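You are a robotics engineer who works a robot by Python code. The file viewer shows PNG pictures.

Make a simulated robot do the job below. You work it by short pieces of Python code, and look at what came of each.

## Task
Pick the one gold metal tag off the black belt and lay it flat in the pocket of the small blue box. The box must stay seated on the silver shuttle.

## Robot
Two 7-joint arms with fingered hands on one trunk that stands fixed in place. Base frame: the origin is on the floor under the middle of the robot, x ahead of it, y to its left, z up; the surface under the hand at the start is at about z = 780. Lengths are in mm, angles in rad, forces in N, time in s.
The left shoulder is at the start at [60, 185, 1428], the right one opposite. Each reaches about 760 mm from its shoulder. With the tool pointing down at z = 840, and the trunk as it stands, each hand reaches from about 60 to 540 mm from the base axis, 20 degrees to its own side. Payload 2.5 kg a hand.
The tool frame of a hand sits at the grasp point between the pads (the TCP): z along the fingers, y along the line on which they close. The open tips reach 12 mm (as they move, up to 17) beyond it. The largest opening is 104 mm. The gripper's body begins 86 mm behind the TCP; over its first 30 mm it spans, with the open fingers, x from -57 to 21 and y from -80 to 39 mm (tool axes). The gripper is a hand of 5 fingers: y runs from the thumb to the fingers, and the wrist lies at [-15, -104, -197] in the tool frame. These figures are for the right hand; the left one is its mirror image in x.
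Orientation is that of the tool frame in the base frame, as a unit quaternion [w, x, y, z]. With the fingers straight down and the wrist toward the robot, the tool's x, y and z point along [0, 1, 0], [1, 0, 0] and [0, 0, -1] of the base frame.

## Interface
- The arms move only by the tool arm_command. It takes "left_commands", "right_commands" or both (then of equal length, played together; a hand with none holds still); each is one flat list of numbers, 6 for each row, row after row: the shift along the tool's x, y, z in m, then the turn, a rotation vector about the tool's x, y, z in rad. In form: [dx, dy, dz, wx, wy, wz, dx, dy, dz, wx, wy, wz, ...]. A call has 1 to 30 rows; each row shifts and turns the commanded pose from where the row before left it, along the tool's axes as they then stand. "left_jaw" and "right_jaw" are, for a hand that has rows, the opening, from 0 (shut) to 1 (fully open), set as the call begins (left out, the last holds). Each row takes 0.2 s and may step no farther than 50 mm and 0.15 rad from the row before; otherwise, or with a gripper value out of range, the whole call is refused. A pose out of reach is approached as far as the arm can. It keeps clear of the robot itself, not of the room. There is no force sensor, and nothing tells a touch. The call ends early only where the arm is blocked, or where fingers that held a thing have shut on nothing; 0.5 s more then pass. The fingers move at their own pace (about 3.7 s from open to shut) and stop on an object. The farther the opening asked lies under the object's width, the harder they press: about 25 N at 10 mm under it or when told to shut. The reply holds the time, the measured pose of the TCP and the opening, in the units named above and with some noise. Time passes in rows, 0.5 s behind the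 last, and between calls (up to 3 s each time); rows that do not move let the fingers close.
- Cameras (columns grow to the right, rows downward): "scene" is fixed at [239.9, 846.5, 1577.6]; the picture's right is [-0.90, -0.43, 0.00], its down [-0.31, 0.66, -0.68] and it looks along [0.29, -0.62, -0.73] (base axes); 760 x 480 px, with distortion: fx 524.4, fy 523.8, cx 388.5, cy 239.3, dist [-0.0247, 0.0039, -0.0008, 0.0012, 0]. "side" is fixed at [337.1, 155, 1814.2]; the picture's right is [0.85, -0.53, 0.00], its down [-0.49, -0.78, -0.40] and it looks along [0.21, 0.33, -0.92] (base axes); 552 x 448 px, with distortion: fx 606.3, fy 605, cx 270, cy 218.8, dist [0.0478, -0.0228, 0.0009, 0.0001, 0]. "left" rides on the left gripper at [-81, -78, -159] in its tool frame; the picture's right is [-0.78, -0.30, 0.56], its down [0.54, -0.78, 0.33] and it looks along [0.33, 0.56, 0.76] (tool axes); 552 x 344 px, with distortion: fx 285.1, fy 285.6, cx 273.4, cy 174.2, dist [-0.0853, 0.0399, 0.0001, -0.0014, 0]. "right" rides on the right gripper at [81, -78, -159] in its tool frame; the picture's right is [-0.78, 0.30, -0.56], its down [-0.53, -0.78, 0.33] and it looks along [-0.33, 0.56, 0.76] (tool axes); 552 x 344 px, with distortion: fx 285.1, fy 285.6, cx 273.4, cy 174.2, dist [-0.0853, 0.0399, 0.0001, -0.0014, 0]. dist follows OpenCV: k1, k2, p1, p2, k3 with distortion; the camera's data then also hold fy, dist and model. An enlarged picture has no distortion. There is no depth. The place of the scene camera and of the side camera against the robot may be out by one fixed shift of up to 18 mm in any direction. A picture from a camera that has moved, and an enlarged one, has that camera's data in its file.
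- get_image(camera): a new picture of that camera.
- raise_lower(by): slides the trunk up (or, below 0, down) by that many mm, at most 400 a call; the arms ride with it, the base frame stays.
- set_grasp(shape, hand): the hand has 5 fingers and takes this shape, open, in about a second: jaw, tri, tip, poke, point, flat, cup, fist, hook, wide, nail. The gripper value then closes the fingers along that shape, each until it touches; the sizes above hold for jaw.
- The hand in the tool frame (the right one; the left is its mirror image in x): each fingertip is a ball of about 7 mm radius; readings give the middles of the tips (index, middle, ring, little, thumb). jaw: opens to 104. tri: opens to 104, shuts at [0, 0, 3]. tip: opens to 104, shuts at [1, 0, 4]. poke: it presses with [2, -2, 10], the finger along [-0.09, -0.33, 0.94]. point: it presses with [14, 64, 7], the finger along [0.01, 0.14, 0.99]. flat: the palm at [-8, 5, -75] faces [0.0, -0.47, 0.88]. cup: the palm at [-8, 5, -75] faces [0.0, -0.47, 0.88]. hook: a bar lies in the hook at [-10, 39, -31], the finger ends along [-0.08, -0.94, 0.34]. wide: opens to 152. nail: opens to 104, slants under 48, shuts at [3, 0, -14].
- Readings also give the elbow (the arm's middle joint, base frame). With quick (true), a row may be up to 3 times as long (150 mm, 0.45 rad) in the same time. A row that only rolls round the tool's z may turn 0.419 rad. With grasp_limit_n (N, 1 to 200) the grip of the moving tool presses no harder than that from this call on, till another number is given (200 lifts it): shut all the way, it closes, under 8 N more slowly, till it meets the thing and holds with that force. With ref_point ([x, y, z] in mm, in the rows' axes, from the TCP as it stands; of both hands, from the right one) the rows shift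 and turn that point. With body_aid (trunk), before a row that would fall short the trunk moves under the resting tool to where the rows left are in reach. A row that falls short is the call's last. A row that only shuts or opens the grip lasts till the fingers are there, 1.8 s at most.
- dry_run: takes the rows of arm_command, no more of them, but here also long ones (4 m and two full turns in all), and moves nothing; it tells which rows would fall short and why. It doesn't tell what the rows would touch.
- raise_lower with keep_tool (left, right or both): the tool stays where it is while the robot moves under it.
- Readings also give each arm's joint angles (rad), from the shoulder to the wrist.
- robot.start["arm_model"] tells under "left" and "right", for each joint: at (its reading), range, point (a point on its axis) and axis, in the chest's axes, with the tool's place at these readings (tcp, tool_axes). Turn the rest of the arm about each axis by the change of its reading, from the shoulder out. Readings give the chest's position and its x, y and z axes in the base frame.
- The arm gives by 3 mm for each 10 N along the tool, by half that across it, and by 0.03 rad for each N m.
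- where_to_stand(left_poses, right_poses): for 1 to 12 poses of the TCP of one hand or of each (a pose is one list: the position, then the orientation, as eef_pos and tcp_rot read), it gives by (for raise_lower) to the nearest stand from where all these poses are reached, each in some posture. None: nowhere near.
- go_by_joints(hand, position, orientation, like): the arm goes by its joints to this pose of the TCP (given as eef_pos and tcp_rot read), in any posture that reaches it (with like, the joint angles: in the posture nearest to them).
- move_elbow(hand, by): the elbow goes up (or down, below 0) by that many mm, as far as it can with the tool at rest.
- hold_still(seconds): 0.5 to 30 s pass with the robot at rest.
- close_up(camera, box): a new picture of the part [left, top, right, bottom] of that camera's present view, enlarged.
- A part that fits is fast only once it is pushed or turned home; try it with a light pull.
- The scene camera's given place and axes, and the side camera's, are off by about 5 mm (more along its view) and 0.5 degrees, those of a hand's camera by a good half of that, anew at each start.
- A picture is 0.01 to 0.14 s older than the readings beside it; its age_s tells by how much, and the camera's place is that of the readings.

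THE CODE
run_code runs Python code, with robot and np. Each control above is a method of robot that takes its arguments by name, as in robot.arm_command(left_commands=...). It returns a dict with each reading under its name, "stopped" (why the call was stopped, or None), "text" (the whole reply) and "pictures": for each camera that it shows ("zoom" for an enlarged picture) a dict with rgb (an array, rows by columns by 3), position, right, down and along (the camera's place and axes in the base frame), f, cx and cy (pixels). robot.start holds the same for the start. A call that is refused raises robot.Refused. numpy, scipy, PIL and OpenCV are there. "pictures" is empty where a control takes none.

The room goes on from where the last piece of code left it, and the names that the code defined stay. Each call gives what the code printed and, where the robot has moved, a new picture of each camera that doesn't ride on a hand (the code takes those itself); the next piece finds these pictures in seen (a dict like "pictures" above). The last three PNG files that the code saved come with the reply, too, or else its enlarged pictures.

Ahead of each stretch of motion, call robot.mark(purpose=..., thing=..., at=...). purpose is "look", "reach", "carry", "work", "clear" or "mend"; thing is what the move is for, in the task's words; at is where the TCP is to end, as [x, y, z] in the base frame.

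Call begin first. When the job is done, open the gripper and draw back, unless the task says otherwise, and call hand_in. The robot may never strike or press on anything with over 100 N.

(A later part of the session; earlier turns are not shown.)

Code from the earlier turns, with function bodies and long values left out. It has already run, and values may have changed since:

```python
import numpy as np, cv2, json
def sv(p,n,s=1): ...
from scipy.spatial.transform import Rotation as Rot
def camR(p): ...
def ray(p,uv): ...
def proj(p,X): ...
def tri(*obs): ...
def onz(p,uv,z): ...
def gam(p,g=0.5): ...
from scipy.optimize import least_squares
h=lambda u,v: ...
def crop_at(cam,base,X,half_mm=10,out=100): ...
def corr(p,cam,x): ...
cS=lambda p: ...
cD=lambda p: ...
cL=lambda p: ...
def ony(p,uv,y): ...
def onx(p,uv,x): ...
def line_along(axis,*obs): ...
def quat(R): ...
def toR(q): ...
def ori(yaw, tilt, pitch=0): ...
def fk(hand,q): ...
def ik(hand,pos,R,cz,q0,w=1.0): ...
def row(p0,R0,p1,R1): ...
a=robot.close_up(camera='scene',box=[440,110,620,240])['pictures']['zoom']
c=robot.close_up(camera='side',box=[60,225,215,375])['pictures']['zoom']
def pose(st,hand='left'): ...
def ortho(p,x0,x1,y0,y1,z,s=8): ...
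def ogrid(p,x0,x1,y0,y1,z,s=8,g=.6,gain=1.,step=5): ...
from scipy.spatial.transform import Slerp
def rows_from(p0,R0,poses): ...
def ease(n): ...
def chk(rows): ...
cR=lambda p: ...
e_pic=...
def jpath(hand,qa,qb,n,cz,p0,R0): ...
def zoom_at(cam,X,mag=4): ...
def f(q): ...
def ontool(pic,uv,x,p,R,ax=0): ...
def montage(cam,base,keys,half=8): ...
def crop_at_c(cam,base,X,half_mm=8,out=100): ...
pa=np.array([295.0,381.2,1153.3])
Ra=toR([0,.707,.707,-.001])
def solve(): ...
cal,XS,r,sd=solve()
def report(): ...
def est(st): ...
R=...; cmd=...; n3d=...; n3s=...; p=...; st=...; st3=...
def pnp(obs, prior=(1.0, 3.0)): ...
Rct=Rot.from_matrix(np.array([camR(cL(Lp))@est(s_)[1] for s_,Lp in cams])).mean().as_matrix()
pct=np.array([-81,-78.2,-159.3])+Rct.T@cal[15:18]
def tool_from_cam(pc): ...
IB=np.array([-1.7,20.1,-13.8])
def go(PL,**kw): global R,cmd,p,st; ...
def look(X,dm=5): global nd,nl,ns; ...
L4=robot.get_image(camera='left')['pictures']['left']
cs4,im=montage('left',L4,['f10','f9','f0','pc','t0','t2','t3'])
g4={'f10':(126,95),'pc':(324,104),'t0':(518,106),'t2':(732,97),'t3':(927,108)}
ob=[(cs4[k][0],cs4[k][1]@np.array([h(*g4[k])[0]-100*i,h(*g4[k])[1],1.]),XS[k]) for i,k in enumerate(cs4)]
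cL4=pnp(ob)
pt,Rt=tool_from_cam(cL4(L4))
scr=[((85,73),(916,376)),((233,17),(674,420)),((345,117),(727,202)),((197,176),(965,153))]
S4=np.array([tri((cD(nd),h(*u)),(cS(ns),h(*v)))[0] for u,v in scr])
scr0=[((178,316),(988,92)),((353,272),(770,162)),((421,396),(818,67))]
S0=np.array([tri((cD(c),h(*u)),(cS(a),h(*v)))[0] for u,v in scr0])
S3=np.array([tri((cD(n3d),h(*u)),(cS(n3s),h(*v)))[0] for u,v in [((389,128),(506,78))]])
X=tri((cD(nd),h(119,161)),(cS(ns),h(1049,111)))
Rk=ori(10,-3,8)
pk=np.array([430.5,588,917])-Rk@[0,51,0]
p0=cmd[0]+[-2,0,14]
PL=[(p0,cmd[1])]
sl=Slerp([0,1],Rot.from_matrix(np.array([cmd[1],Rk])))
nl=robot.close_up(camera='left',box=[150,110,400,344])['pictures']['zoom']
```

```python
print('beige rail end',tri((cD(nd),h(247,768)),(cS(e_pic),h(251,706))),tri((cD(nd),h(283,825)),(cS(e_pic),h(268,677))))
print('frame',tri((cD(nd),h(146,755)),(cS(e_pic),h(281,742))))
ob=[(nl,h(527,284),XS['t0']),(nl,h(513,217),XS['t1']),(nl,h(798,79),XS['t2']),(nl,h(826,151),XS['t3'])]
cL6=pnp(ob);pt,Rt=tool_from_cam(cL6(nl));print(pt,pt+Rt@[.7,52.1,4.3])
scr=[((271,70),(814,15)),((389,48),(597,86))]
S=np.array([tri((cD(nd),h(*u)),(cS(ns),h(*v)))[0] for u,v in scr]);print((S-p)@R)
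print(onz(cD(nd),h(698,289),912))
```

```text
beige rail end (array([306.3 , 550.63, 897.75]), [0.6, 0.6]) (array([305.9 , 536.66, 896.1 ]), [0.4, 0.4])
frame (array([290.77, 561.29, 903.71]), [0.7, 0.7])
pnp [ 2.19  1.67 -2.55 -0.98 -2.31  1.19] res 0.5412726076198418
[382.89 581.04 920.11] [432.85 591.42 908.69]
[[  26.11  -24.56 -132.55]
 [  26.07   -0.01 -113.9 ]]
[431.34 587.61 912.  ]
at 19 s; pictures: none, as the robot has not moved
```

```python
IW=np.array([.7,52.1,4.3])
PL=[(np.array(b_)-Rk@IW,Rk) for b_ in [(430.5,589,906),(430.2,589,900.5),(430,589,897.7),(429.5,589,896.6),(427.5,589.2,896.3),(424.5,589.4,896.3),(421.5,589.5,896.3),(418.5,589.5,896.3),(416.8,589.4,896.3)]]
robot.mark(purpose='work',thing='gold metal tag',at=[float(v) for v in PL[-1][0]])
go(PL);st7=st
nl=robot.close_up(camera='left',box=[190,110,411,248])['pictures']['zoom'];nd=zoom_at('side',np.array([410,570,895.]),5)
sv(gam(nl,.7),'a',2);sv(np.hstack([ogrid(cD(nd),365,455,505,615,891,7,.6,1,5),ogrid(cL(nl),365,455,505,615,891,7,.6,1,5)]),'b')
print(p+R@IW)
```

```text
(9, np.float64(6.639246565360651), np.float64(9.390471109826628e-17))
clock: 20.8
left_eef_pos: [366.6, 578.6, 908.0]
left_tcp_rot: [-0.063, 0.639, 0.766, -0.035]
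left_width: 89.5
left_shape: nail
left_fingertips: [[0.1, 51.0, 3.7], [9.3, -4.9, -46.9], [25.1, -7.1, -56.5], [35.9, -7.9, -62.4], [0.4, -52.3, 2.6]]
left_joint angles: [-0.145, 1.203, 0.377, 1.225, 1.255, -1.14, -0.312]
left_elbow: [62.8, 438.2, 1109.4]
left joints allow a turn about the tool's z of: [0.698, -2.269]
trunk travel left (down, up): [-594.0, 346.0]
chest position: [-0.1, 0.3, 1198.6]
cmd [366.81 579.26 907.76] est [366.76 579.46 907.7 ] drot [-0.01 -4.98  2.61]
[416.78 589.73 896.5 ]
at 21 s; pictures: scene, side, a.png, b.png
```

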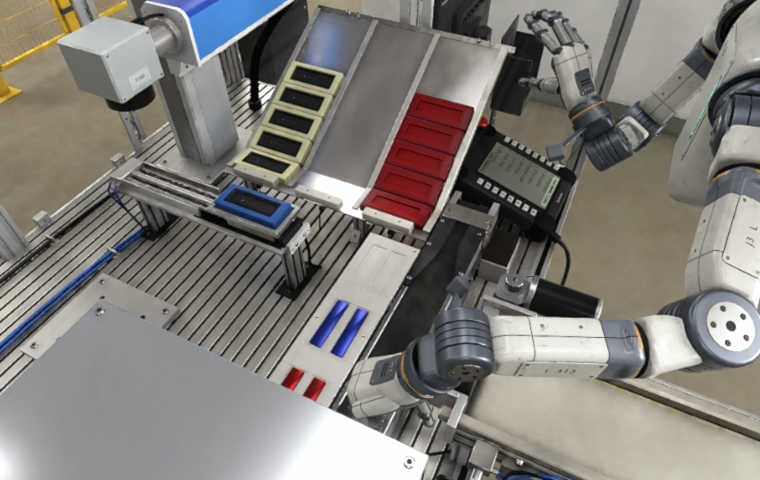

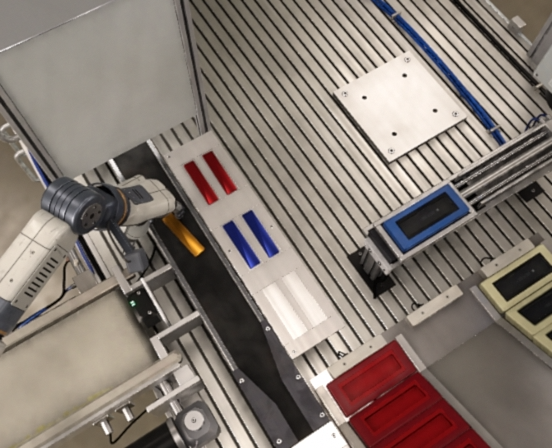

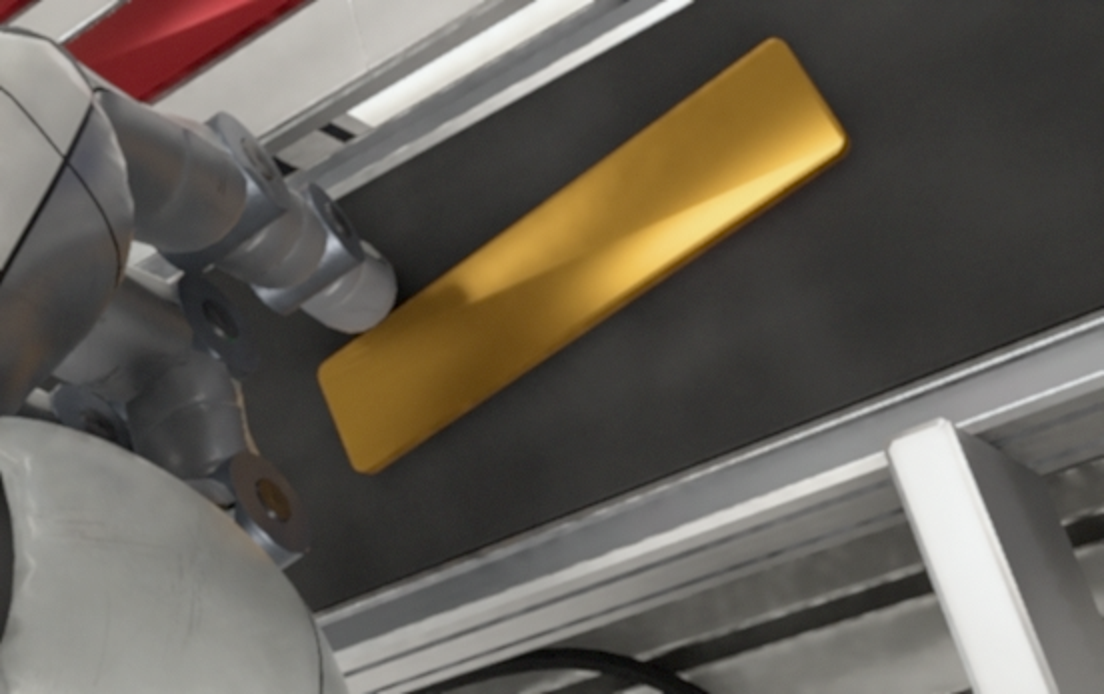

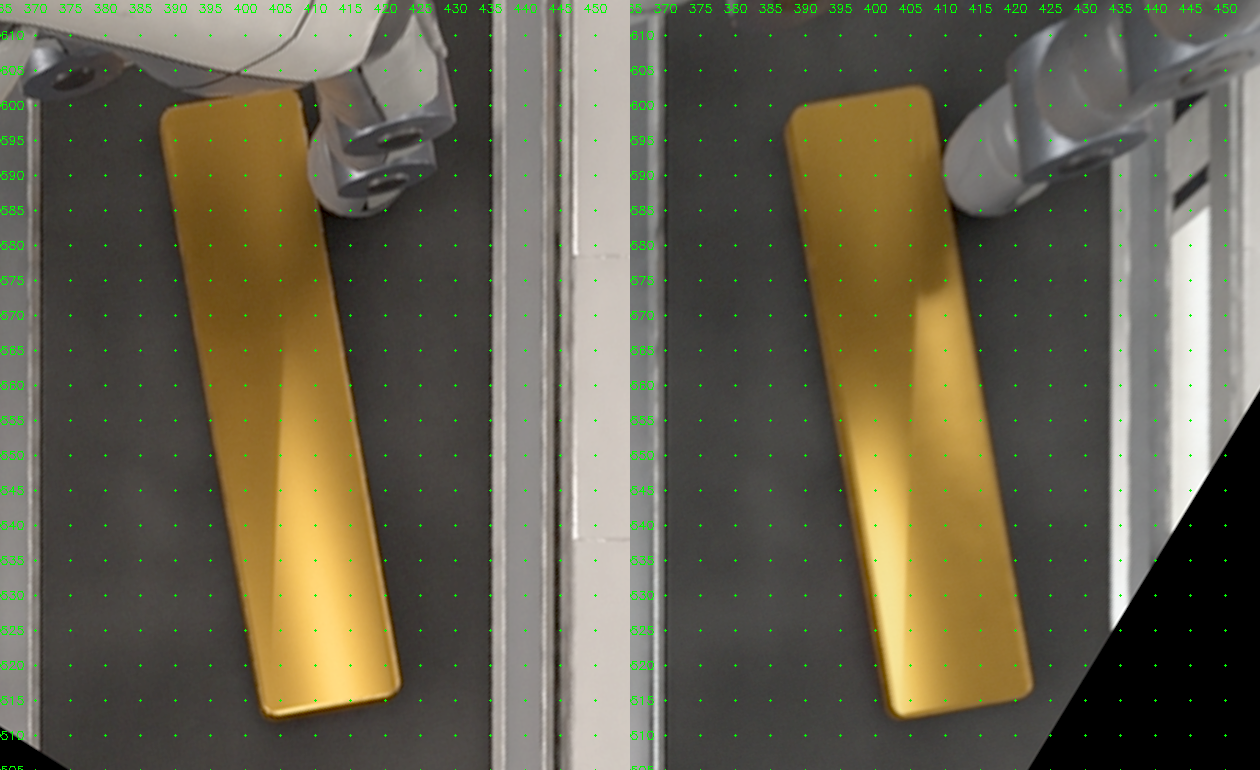

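```python
PC=np.array([-2,0,0.])
Rg=ori(9.8,0,0);pg=np.array([400,586.2,882.0])-Rg@PC
p0,R0_=cmd;PL=[(p0+[.5,0,5],R0_)]
sl=Slerp([0,1],Rot.from_matrix(np.array([R0_,Rg])))
for s in np.linspace(0,1,12)[1:]:
    q=p0+(pg-p0)*s;q[2]=915-5*s;PL.append((q,sl(s).as_matrix()))
for z in (905,898,891,886,883.5,882): PL.append((np.r_[pg[:2],z],Rg))
robot.mark(purpose='reach',thing='gold metal tag',at=[float(v) for v in pg])
go(PL,left_jaw=25/104);st8=st
look([410,570,895]);nl8=nl;sv(np.hstack([ogrid(cD(nd),365,455,505,615,891,7,.6,1,5),ogrid(cL(nl),365,455,505,615,891,7,.6,1,5)]),'b')
print(tool_from_cam(cL(nl))[0])
```

```text
(18, np.float64(6.999999999999999), np.float64(0.013566578306580769))
clock: 24.8
left_eef_pos: [400.7, 588.4, 881.9]
left_tcp_rot: [-0.004, 0.643, 0.766, 0.001]
left_width: 24.6
left_shape: nail
left_fingertips: [[-2.2, 18.7, -13.3], [9.3, -4.9, -46.9], [24.6, -7.1, -55.2], [36.8, -8.3, -60.7], [-2.1, -20.2, -15.1]]
left_joint angles: [0.065, 1.112, 0.248, 1.045, 1.295, -1.007, -0.482]
left_elbow: [87.8, 428.6, 1085.9]
left joints allow a turn about the tool's z of: [0.349, -2.094]
trunk travel left (down, up): [-594.0, 346.0]
chest position: [-0.2, 0.3, 1198.7]
cmd [399.66 588.17 882.  ] est [400.51 588.87 882.19] drot [5.86 4.8  2.51]
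[400.61 588.34 882.32]
at 25 s; pictures: scene, side, a.png, c.png, b.png
```

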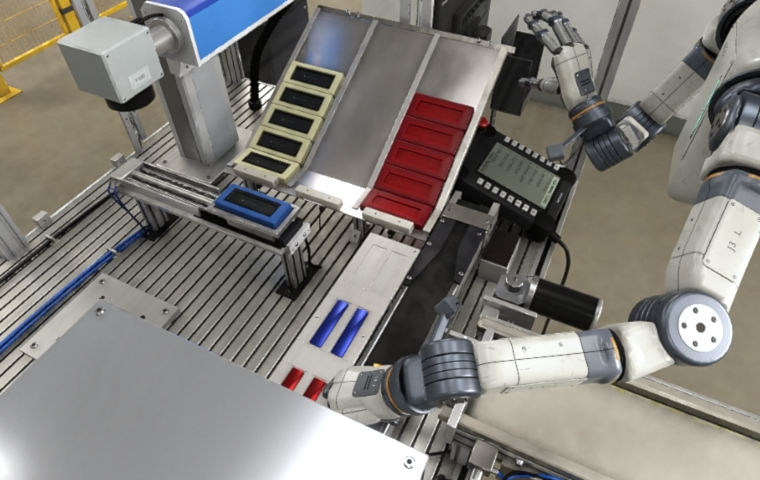

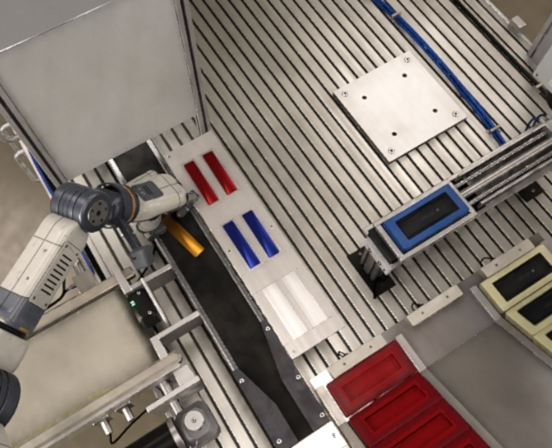

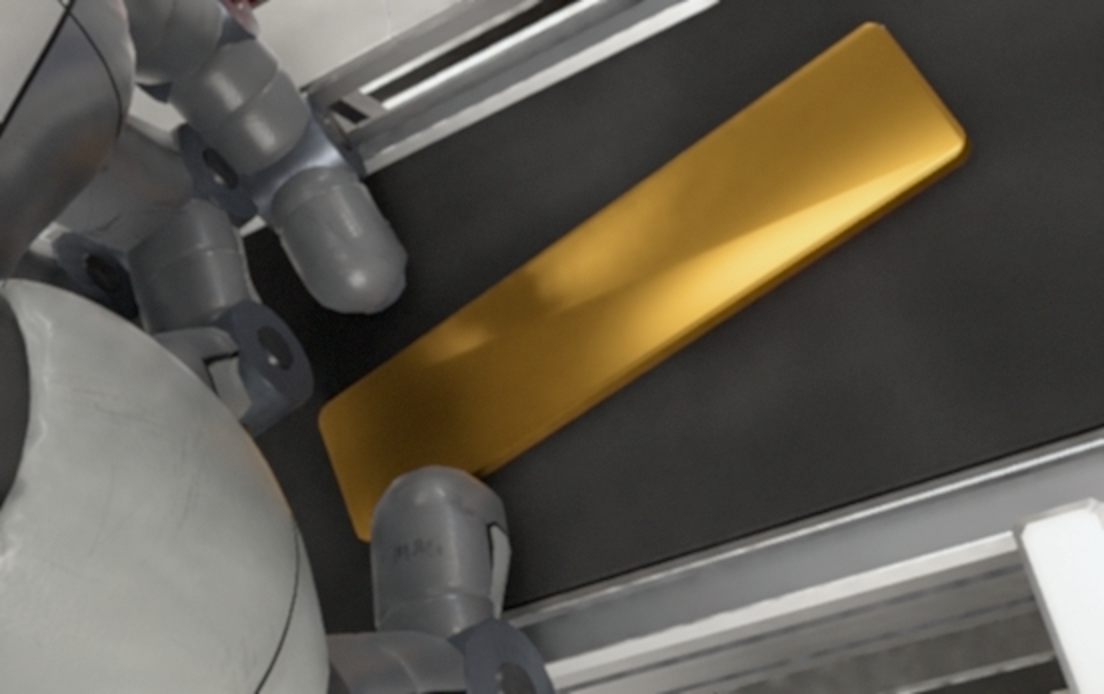

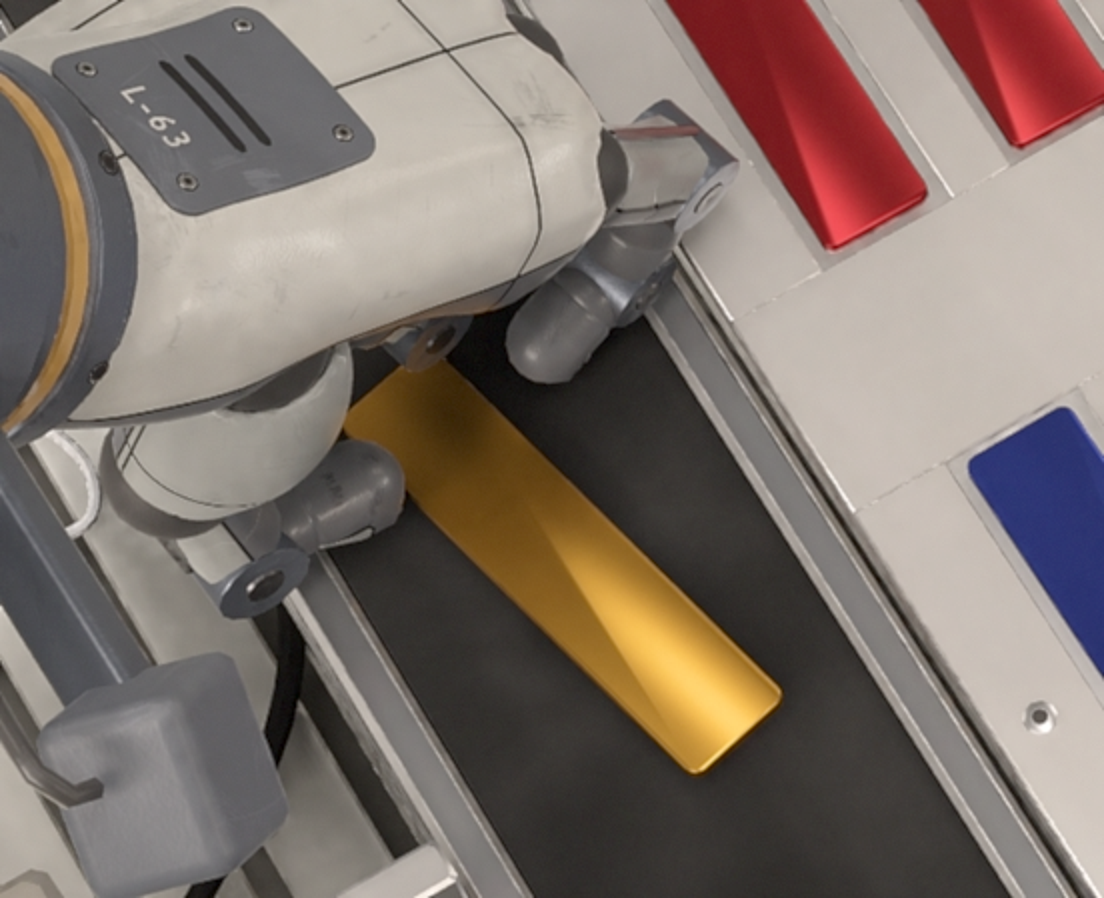

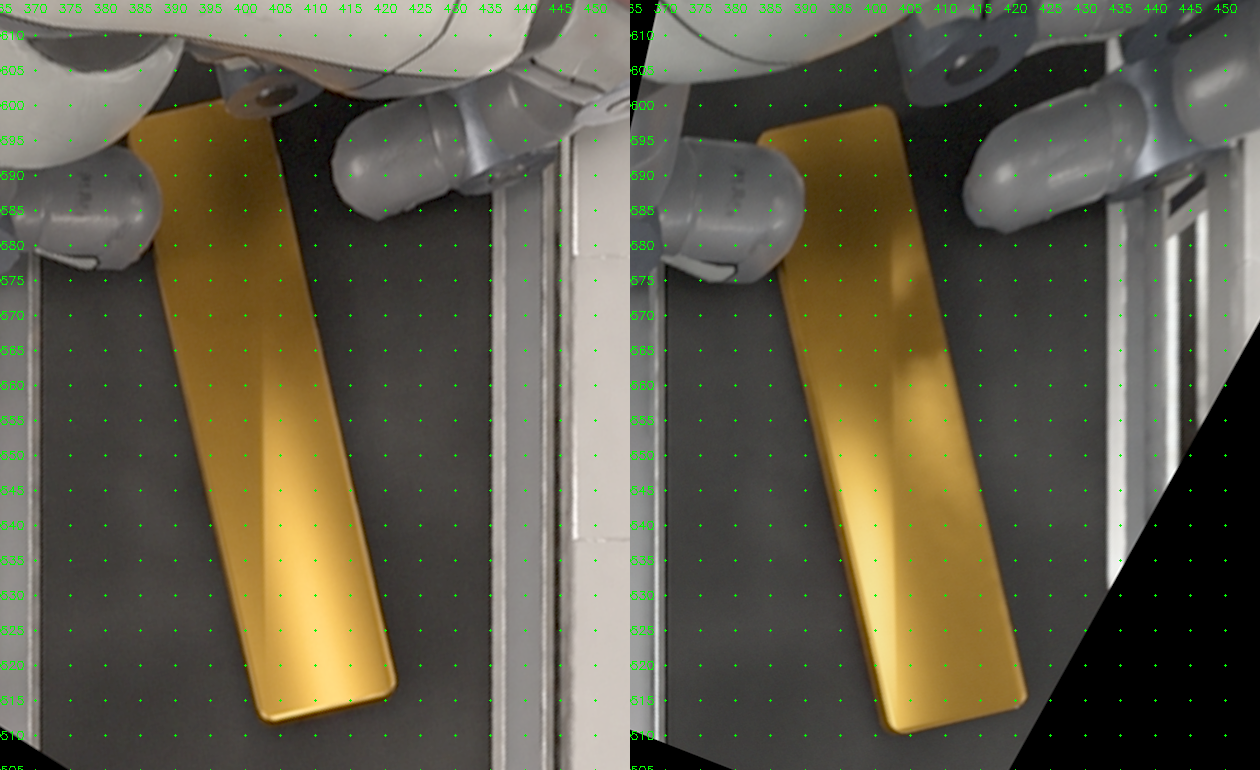

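```python
SCR=np.array([[25.64,-25.67,-132.9],[25.73,-.96,-114.59],[1.3,-.9,-114.45],[1.3,-25.78,-133.03]])
def dark_center(pc,X,rad=2.6):
    d=(X-pc['position'])@pc['along'];k=pc['f']/d;c=proj(pc,X)[0]
    g=cv2.cvtColor(pc['rgb'],cv2.COLOR_RGB2GRAY).astype(np.float32)
    dog=cv2.GaussianBlur(g,(0,0),0.6*k)-cv2.GaussianBlur(g,(0,0),1.0*k)
    yy,xx=np.mgrid[:g.shape[0],:g.shape[1]];m=np.hypot(xx-c[0],yy-c[1])<rad*k
    if m.sum()<10:return None
    j=np.argmin(np.where(m,dog,1e9));y,x=divmod(j,g.shape[1])
    if not(0<y<g.shape[0]-1 and 0<x<g.shape[1]-1):return None
    sub=lambda a,b,c:0.5*(a-c)/(a-2*b+c)
    return np.array([x+sub(*dog[y,x-1:x+2]),y+sub(*dog[y-1:y+2,x])])
im1=ns['rgb'].copy();im2=nd['rgb'].copy()
for s_ in SCR:
    X=p+R@s_;u1=dark_center(cS(ns),X,1.6);u2=dark_center(cD(nd),X,1.6)
    Y,e=tri((cS(ns),u1),(cD(nd),u2));print(Y-X,e,u1*2,u2*2)
    cv2.circle(im1,tuple(int(round(v)) for v in u1),1,(0,255,0),-1);cv2.circle(im2,tuple(int(round(v)) for v in u2),1,(0,255,0),-1)
sv(im1,'a',2)
t8=robot.close_up(camera='left',box=[235,180,327,262])['pictures']['zoom'];sv(gam(t8,.5),'b',2)
```

```text
[ 0.18  0.2  -2.54] [0.2, 0.2] [906.14 422.11] [90.49 73.9 ]
[-0.57  2.04  1.11] [0.3, 0.3] [669.64 449.33] [231.41   9.99]
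[-0.    0.91 -0.92] [0.3, 0.3] [744.47 234.27] [341.9  128.77]
[-0.37 -0.67  1.38] [0.5, 0.5] [988.51 181.21] [187.24 178.74]
at 25 s; pictures: a.png, b.png
```

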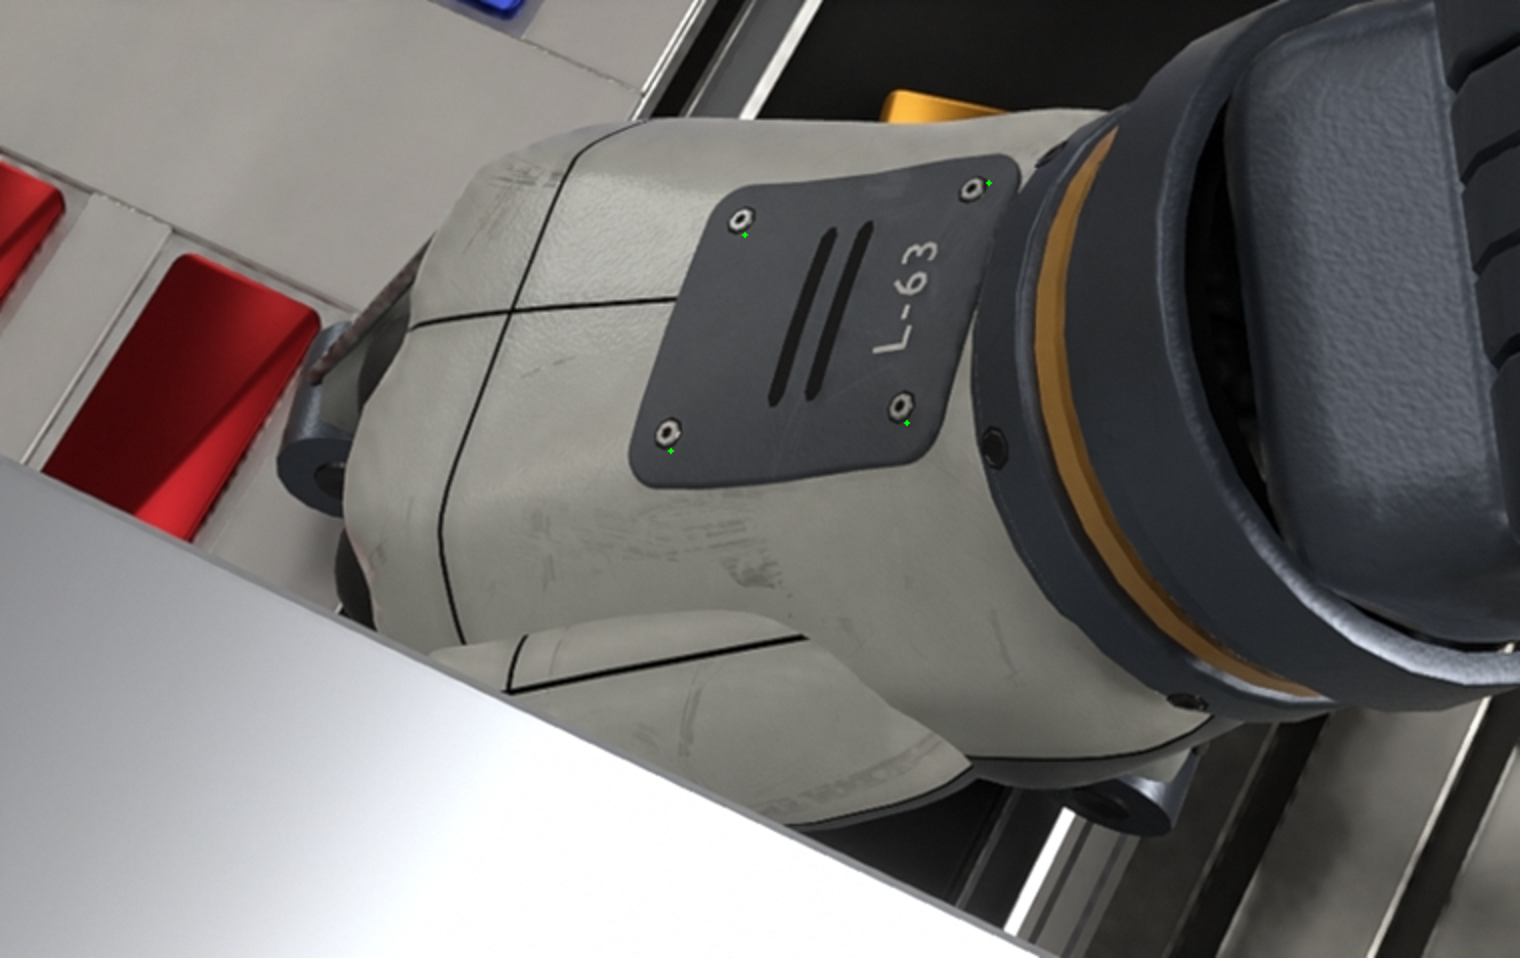

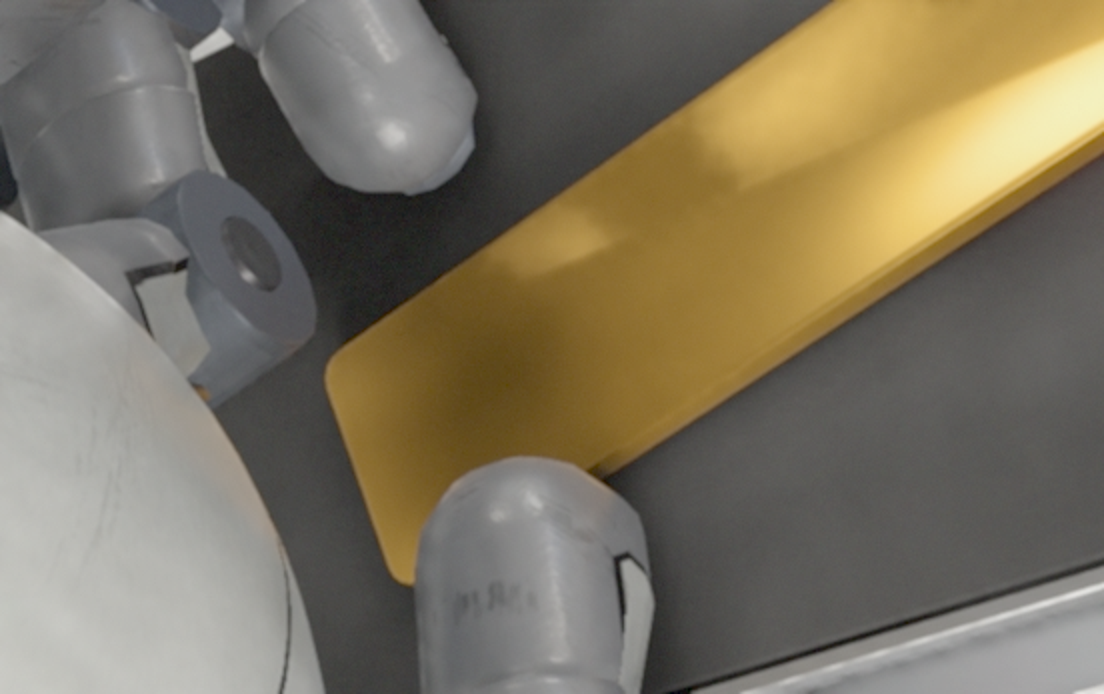

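```python
S=np.array([tri((cD(nd),h(*u)),(cS(ns),h(*v)))[0] for u,v in zip([(87,68),(242,25),(343,133),(187,181)],[(901,406),(667,432),(740,219),(971,188)])]);print(S-(p+SCR@R.T))
robot.mark(purpose='reach',thing='gold metal tag',at=[float(v) for v in pg])
q=pg-[0,0,.7]
go([(q,Rg)]*6,left_jaw=0.0,grasp_limit_n=5);st9=st
look([410,570,895]);nl9=nl;sv(np.hstack([ogrid(cD(nd),365,455,505,615,891,7,.6,1,5),ogrid(cL(nl),365,455,505,615,891,7,.6,1,5)]),'b')
```

```text
[[ 0.41  0.05  0.19]
 [ 0.3  -0.09 -0.1 ]
 [ 0.33 -0.04  0.12]
 [ 0.35  0.02  0.13]]
(6, np.float64(0.7000000000000454), np.float64(0.0))
clock: 26.8
left_eef_pos: [400.3, 588.5, 883.8]
left_tcp_rot: [-0.002, 0.643, 0.766, 0.002]
left_width: 15.0
left_shape: nail
left_fingertips: [[-3.0, 15.3, -13.6], [8.4, -3.3, -57.2], [25.2, -5.1, -63.0], [35.8, -6.1, -68.0], [-2.0, -17.7, -15.0]]
left_joint angles: [0.066, 1.11, 0.248, 1.045, 1.295, -1.004, -0.485]
left_elbow: [87.8, 428.6, 1085.9]
left joints allow a turn about the tool's z of: [0.349, -2.094]
trunk travel left (down, up): [-594.0, 346.0]
chest position: [-0.4, 0.1, 1198.6]
cmd [399.66 588.17 881.3 ] est [400.7  588.83 883.03] drot [6.   1.07 1.66]
at 27 s; pictures: scene, side, a.png, c.png, b.png
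```

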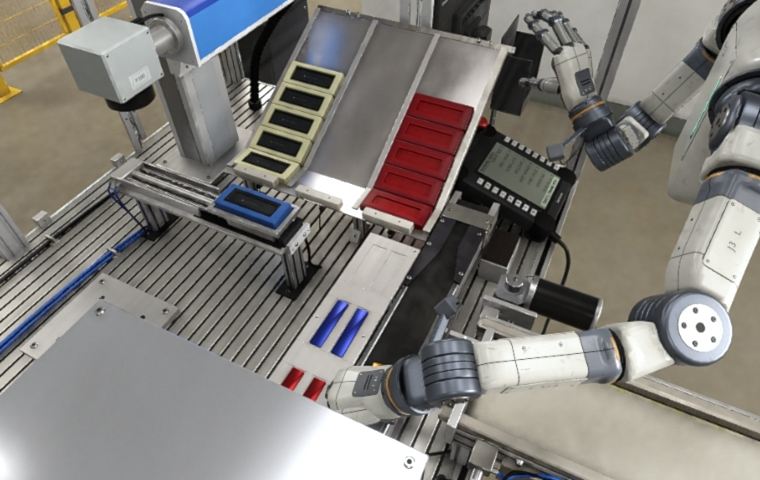

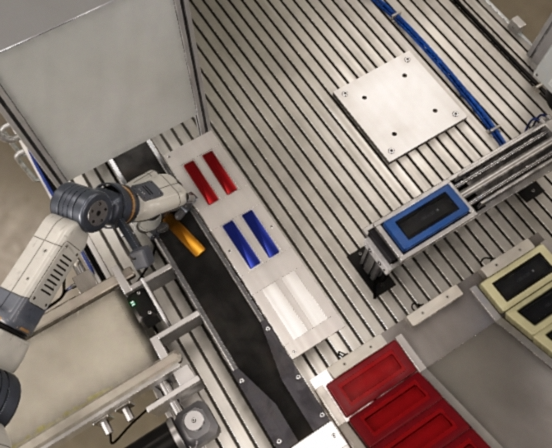

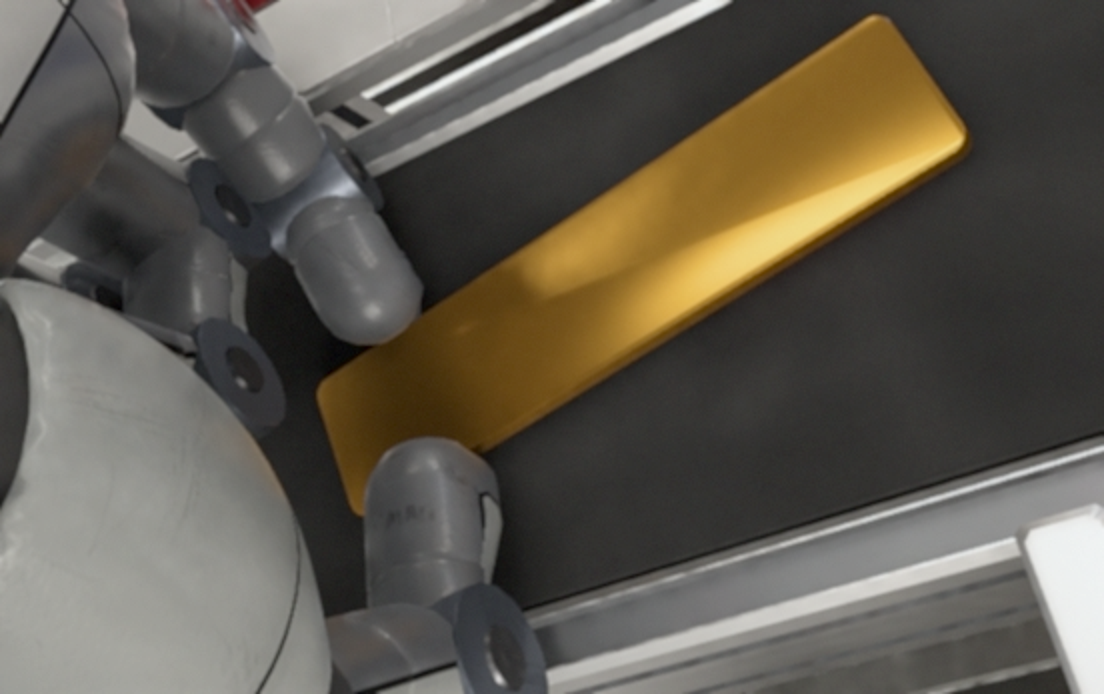

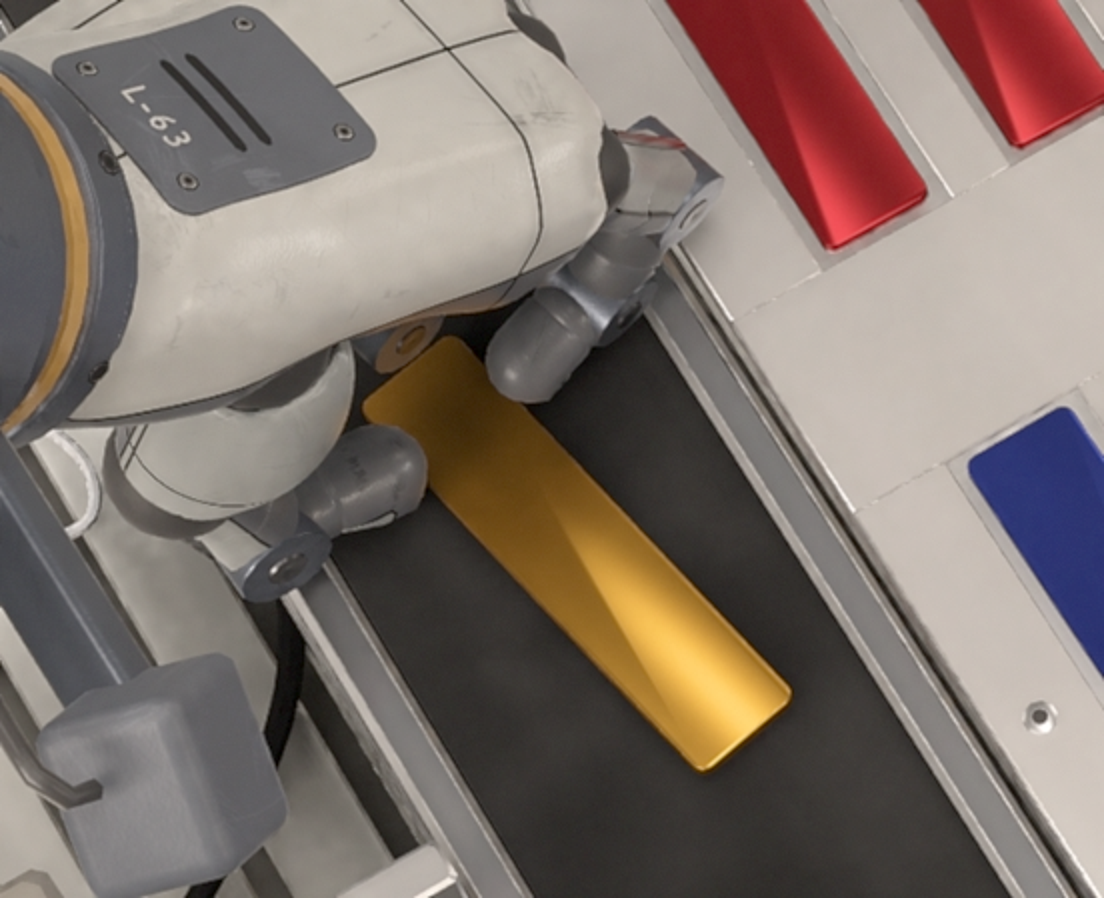

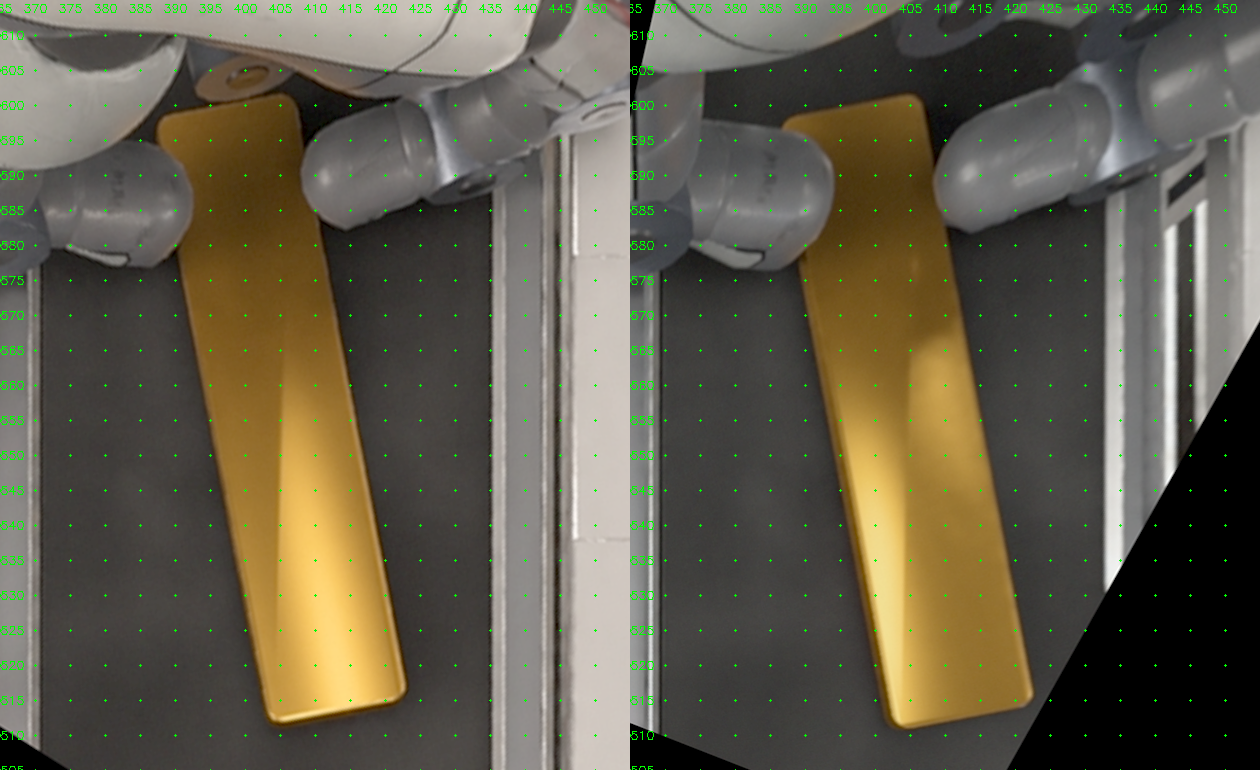

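```python
robot.mark(purpose='carry',thing='gold metal tag',at=[700,357,948])
go([(q+[0,0,z],Rg) for z in (4,12,20,28)]);st10=st
look([410,570,905]);nl10=nl
```

```text
(4, np.float64(7.999999999999998), np.float64(0.0))
clock: 28.1
left_eef_pos: [400.3, 589.6, 910.7]
left_tcp_rot: [-0.002, 0.643, 0.766, 0.001]
left_width: 14.7
left_shape: nail
left_fingertips: [[-3.0, 15.3, -13.6], [8.4, -3.3, -57.2], [25.2, -5.1, -63.0], [36.7, -5.8, -68.4], [-2.6, -17.6, -14.6]]
left_joint angles: [0.031, 1.155, 0.295, 1.1, 1.306, -1.054, -0.435]
left_elbow: [84.1, 434.1, 1095.8]
left joints allow a turn about the tool's z of: [0.524, -2.094]
trunk travel left (down, up): [-594.0, 346.0]
chest position: [-0.0, 0.5, 1198.6]
cmd [399.66 588.17 909.3 ] est [400.27 589.06 909.84] drot [3.73 1.69 2.23]
at 28 s; pictures: scene, side, a.png, b.png, c.png
```

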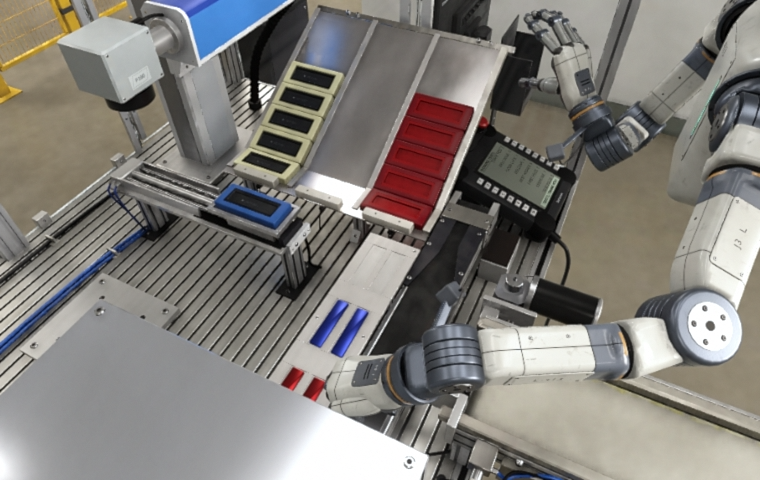

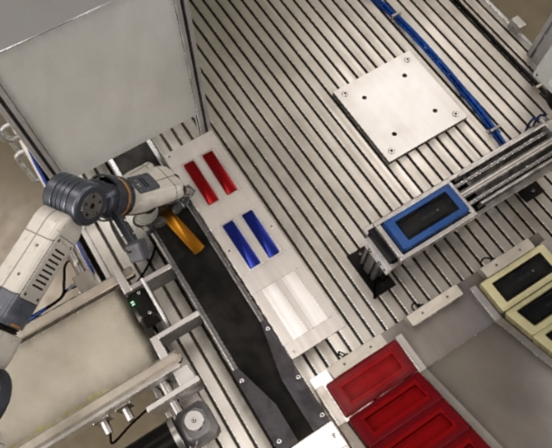

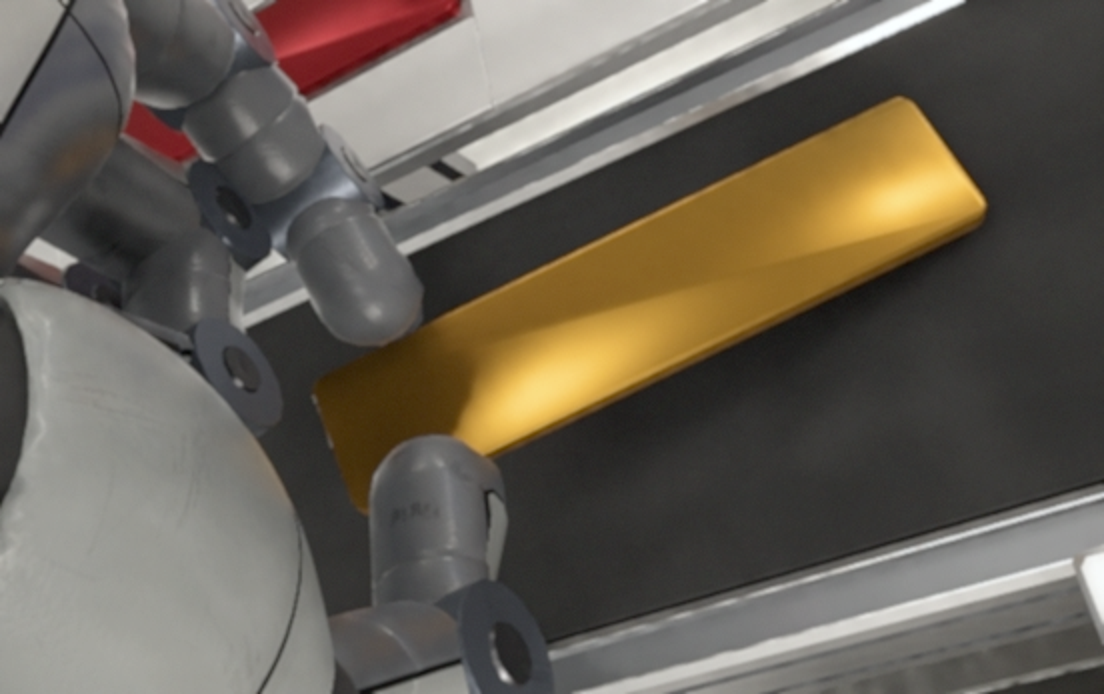

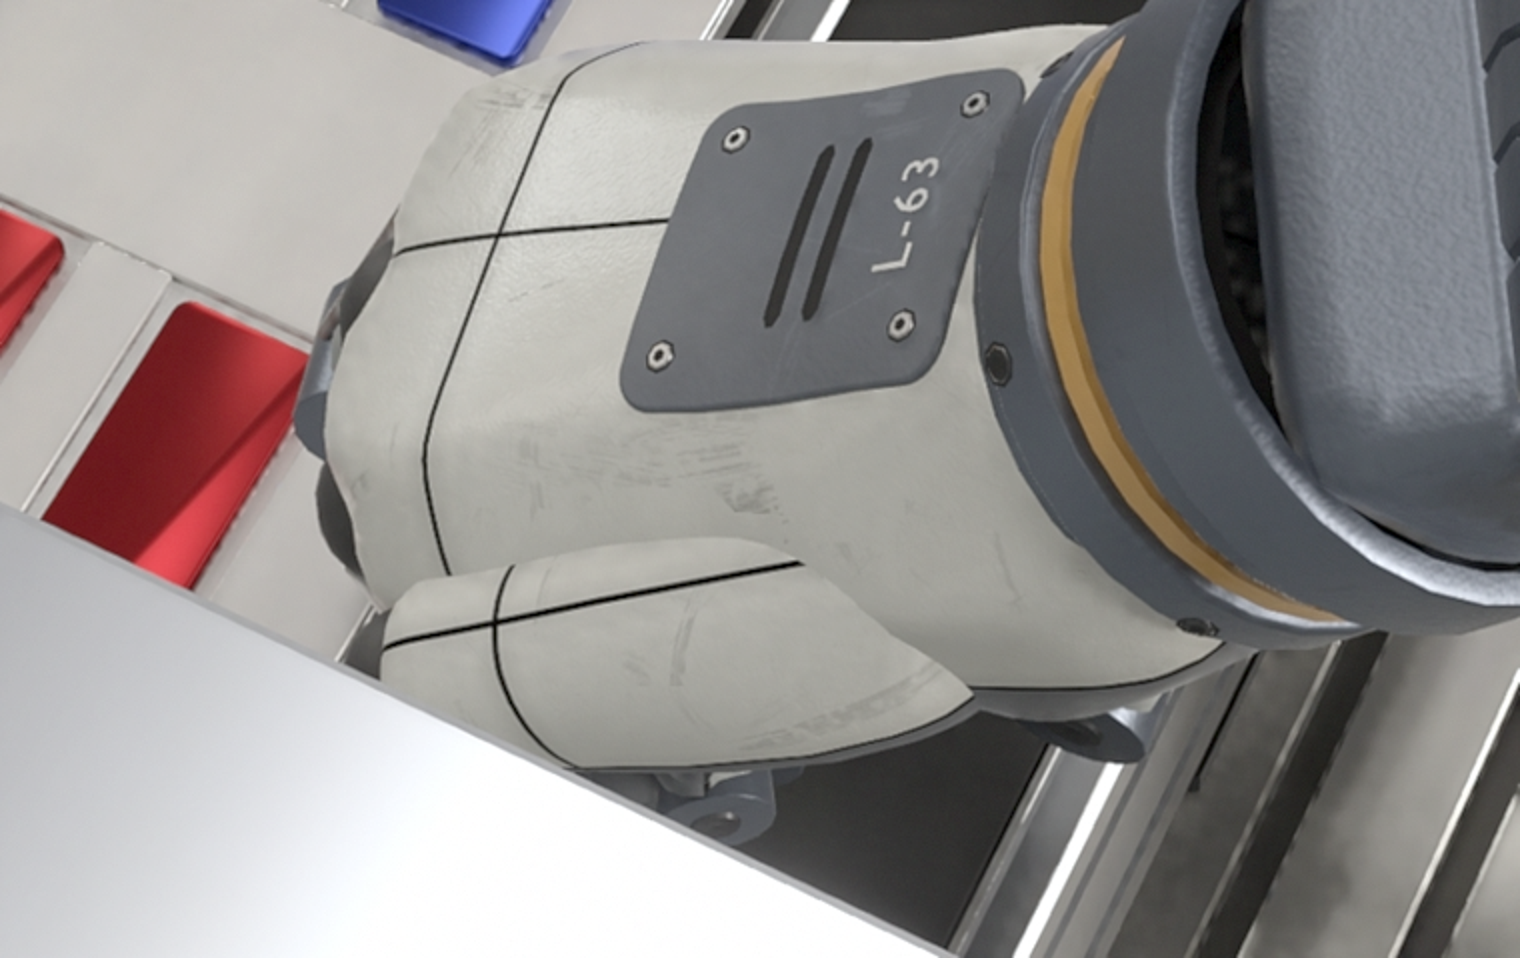

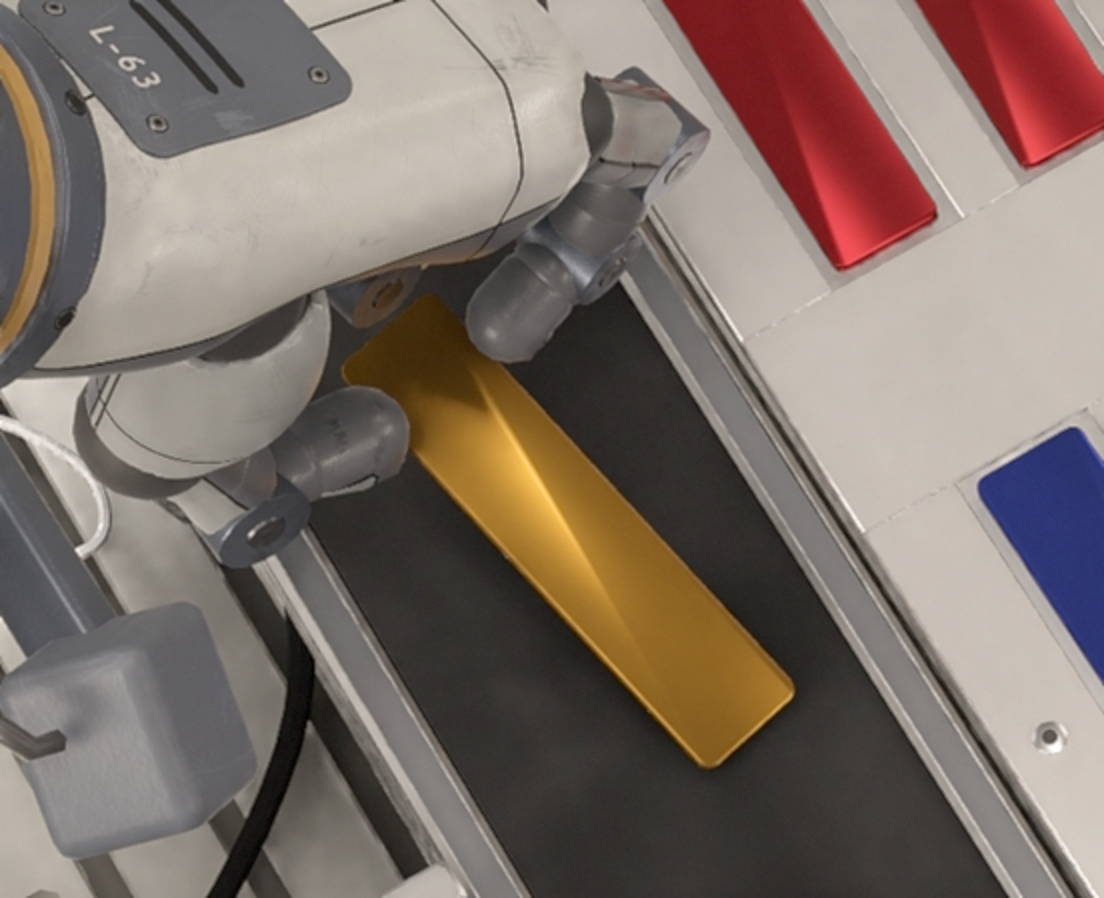

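```python
from scipy.spatial import ConvexHull
def tagmodel():
    P=[]
    for z,ins in ((-1.5,.5),(-1.0,0),(1.0,0),(1.5,.5)):
        for sx,sy,a0 in ((1,1,0),(-1,1,90),(-1,-1,180),(1,-1,270)):
            for a_ in np.radians(a0+np.array([0,30,60,90])):
                P.append([sx*42+(2-ins)*np.cos(a_),sy*8+(2-ins)*np.sin(a_),z])
    return np.array(P)
TM=tagmodel()
def goldpts(pc):
    im=cv2.resize(pc['rgb'],None,fx=2,fy=2,interpolation=cv2.INTER_CUBIC).astype(np.float32)
    g=cv2.GaussianBlur(im[...,0]-im[...,2],(0,0),1);loc=cv2.dilate(g,np.ones((7,7)))
    m=((g>np.maximum(32,.45*loc))&(im[...,1]>.42*im[...,0])&(im[...,2]<.62*im[...,0])).astype(np.uint8)
    m=cv2.morphologyEx(m,cv2.MORPH_OPEN,np.ones((5,5)))
    cs,_=cv2.findContours(m,cv2.RETR_EXTERNAL,cv2.CHAIN_APPROX_NONE);c=max(cs,key=cv2.contourArea)[::8,0].astype(float)
    H,Wd=m.shape;c=c[(c[:,0]>2)&(c[:,1]>2)&(c[:,0]<Wd-3)&(c[:,1]<H-3)]
    return (c-.5)/2
def pproj(pc,X):
    Xc=(X-pc['position'])@camR(pc).T;return Xc[:,:2]/Xc[:,2:]*pc['f']+[pc['cx'],pc['cy']]
def tagR(x): return Rot.from_euler('ZYX',x[3:6],degrees=True).as_matrix()
def fit_tag(pcs,x0,prior=(20,20,20,30,30,30),draw=None):
    pts=[goldpts(pc) for pc in pcs];x0=np.array(x0,float)
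    def f(x):
        X=x[:3]+TM@tagR(x).T;r=[(x-x0)/np.array(prior)*.3]
        for pc,c in zip(pcs,pts):
            eq=ConvexHull(pproj(pc,X)).equations
            r.append((c@eq[:,:2].T+eq[:,2]).max(1)*((x[:3]-pc['position'])@pc['along'])/pc['f'])
        return np.concatenate(r)
    r=least_squares(f,x0,loss='soft_l1',f_scale=1);r=least_squares(f,r.x,loss='cauchy',f_scale=.25)
    x=r.x;Rt=tagR(x)
    print('tag',x,'med res',np.median(np.abs(r.fun[6:])).round(2),'held end',x[:3]-44*Rt[:,0],'free end',x[:3]+44*Rt[:,0])
    if draw:
        ims=[]
        for pc,c in zip(pcs,pts):
            im=gam(pc,.7).copy();uv=pproj(pc,x[:3]+TM@Rt.T);hl=uv[ConvexHull(uv).vertices]
            cv2.polylines(im,[hl.round().astype(np.int32)],True,(0,255,0),1);ims.append(np.pad(im,((0,480-im.shape[0]),(0,0),(0,0))))
        sv(np.hstack(ims),draw)
    return x
def handcam(pc,p,R):
    Rc=Rct@R.T;return dict(pc,position=p+R@pct,right=Rc[0],down=Rc[1],along=Rc[2])
RT0=ori(90,0)   # reference frame: hand upright, tag along +x, TCP at the origin
print('in hand at grasp');x9=fit_tag([handcam(nl9,np.zeros(3),RT0)],[32,0,7,0,0,0])
print('in hand lifted');x10=fit_tag([handcam(nl10,np.zeros(3),RT0)],[32,0,0,0,15,0])
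print('world');xw=fit_tag([handcam(nl10,p,R),cD(nd)],[405,558,905,-80,15,0],draw='a')
```

```text
in hand at grasp
tag [33.73 -2.63  8.45  0.6  -1.08  0.71] med res 0.06 held end [-10.26  -3.09   7.62] free end [77.72 -2.17  9.28]
in hand lifted
tag [32.55 -0.79 -4.51  3.46 19.32  6.67] med res 0.06 held end [-8.9  -3.3  10.05] free end [ 73.99   1.72 -19.07]
world
tag [405.34 557.58 904.56 -77.15  18.38   7.28] med res 0.11 held end [396.05 598.29 918.44] free end [414.63 516.87 890.68]
at 28 s; pictures: a.png
```

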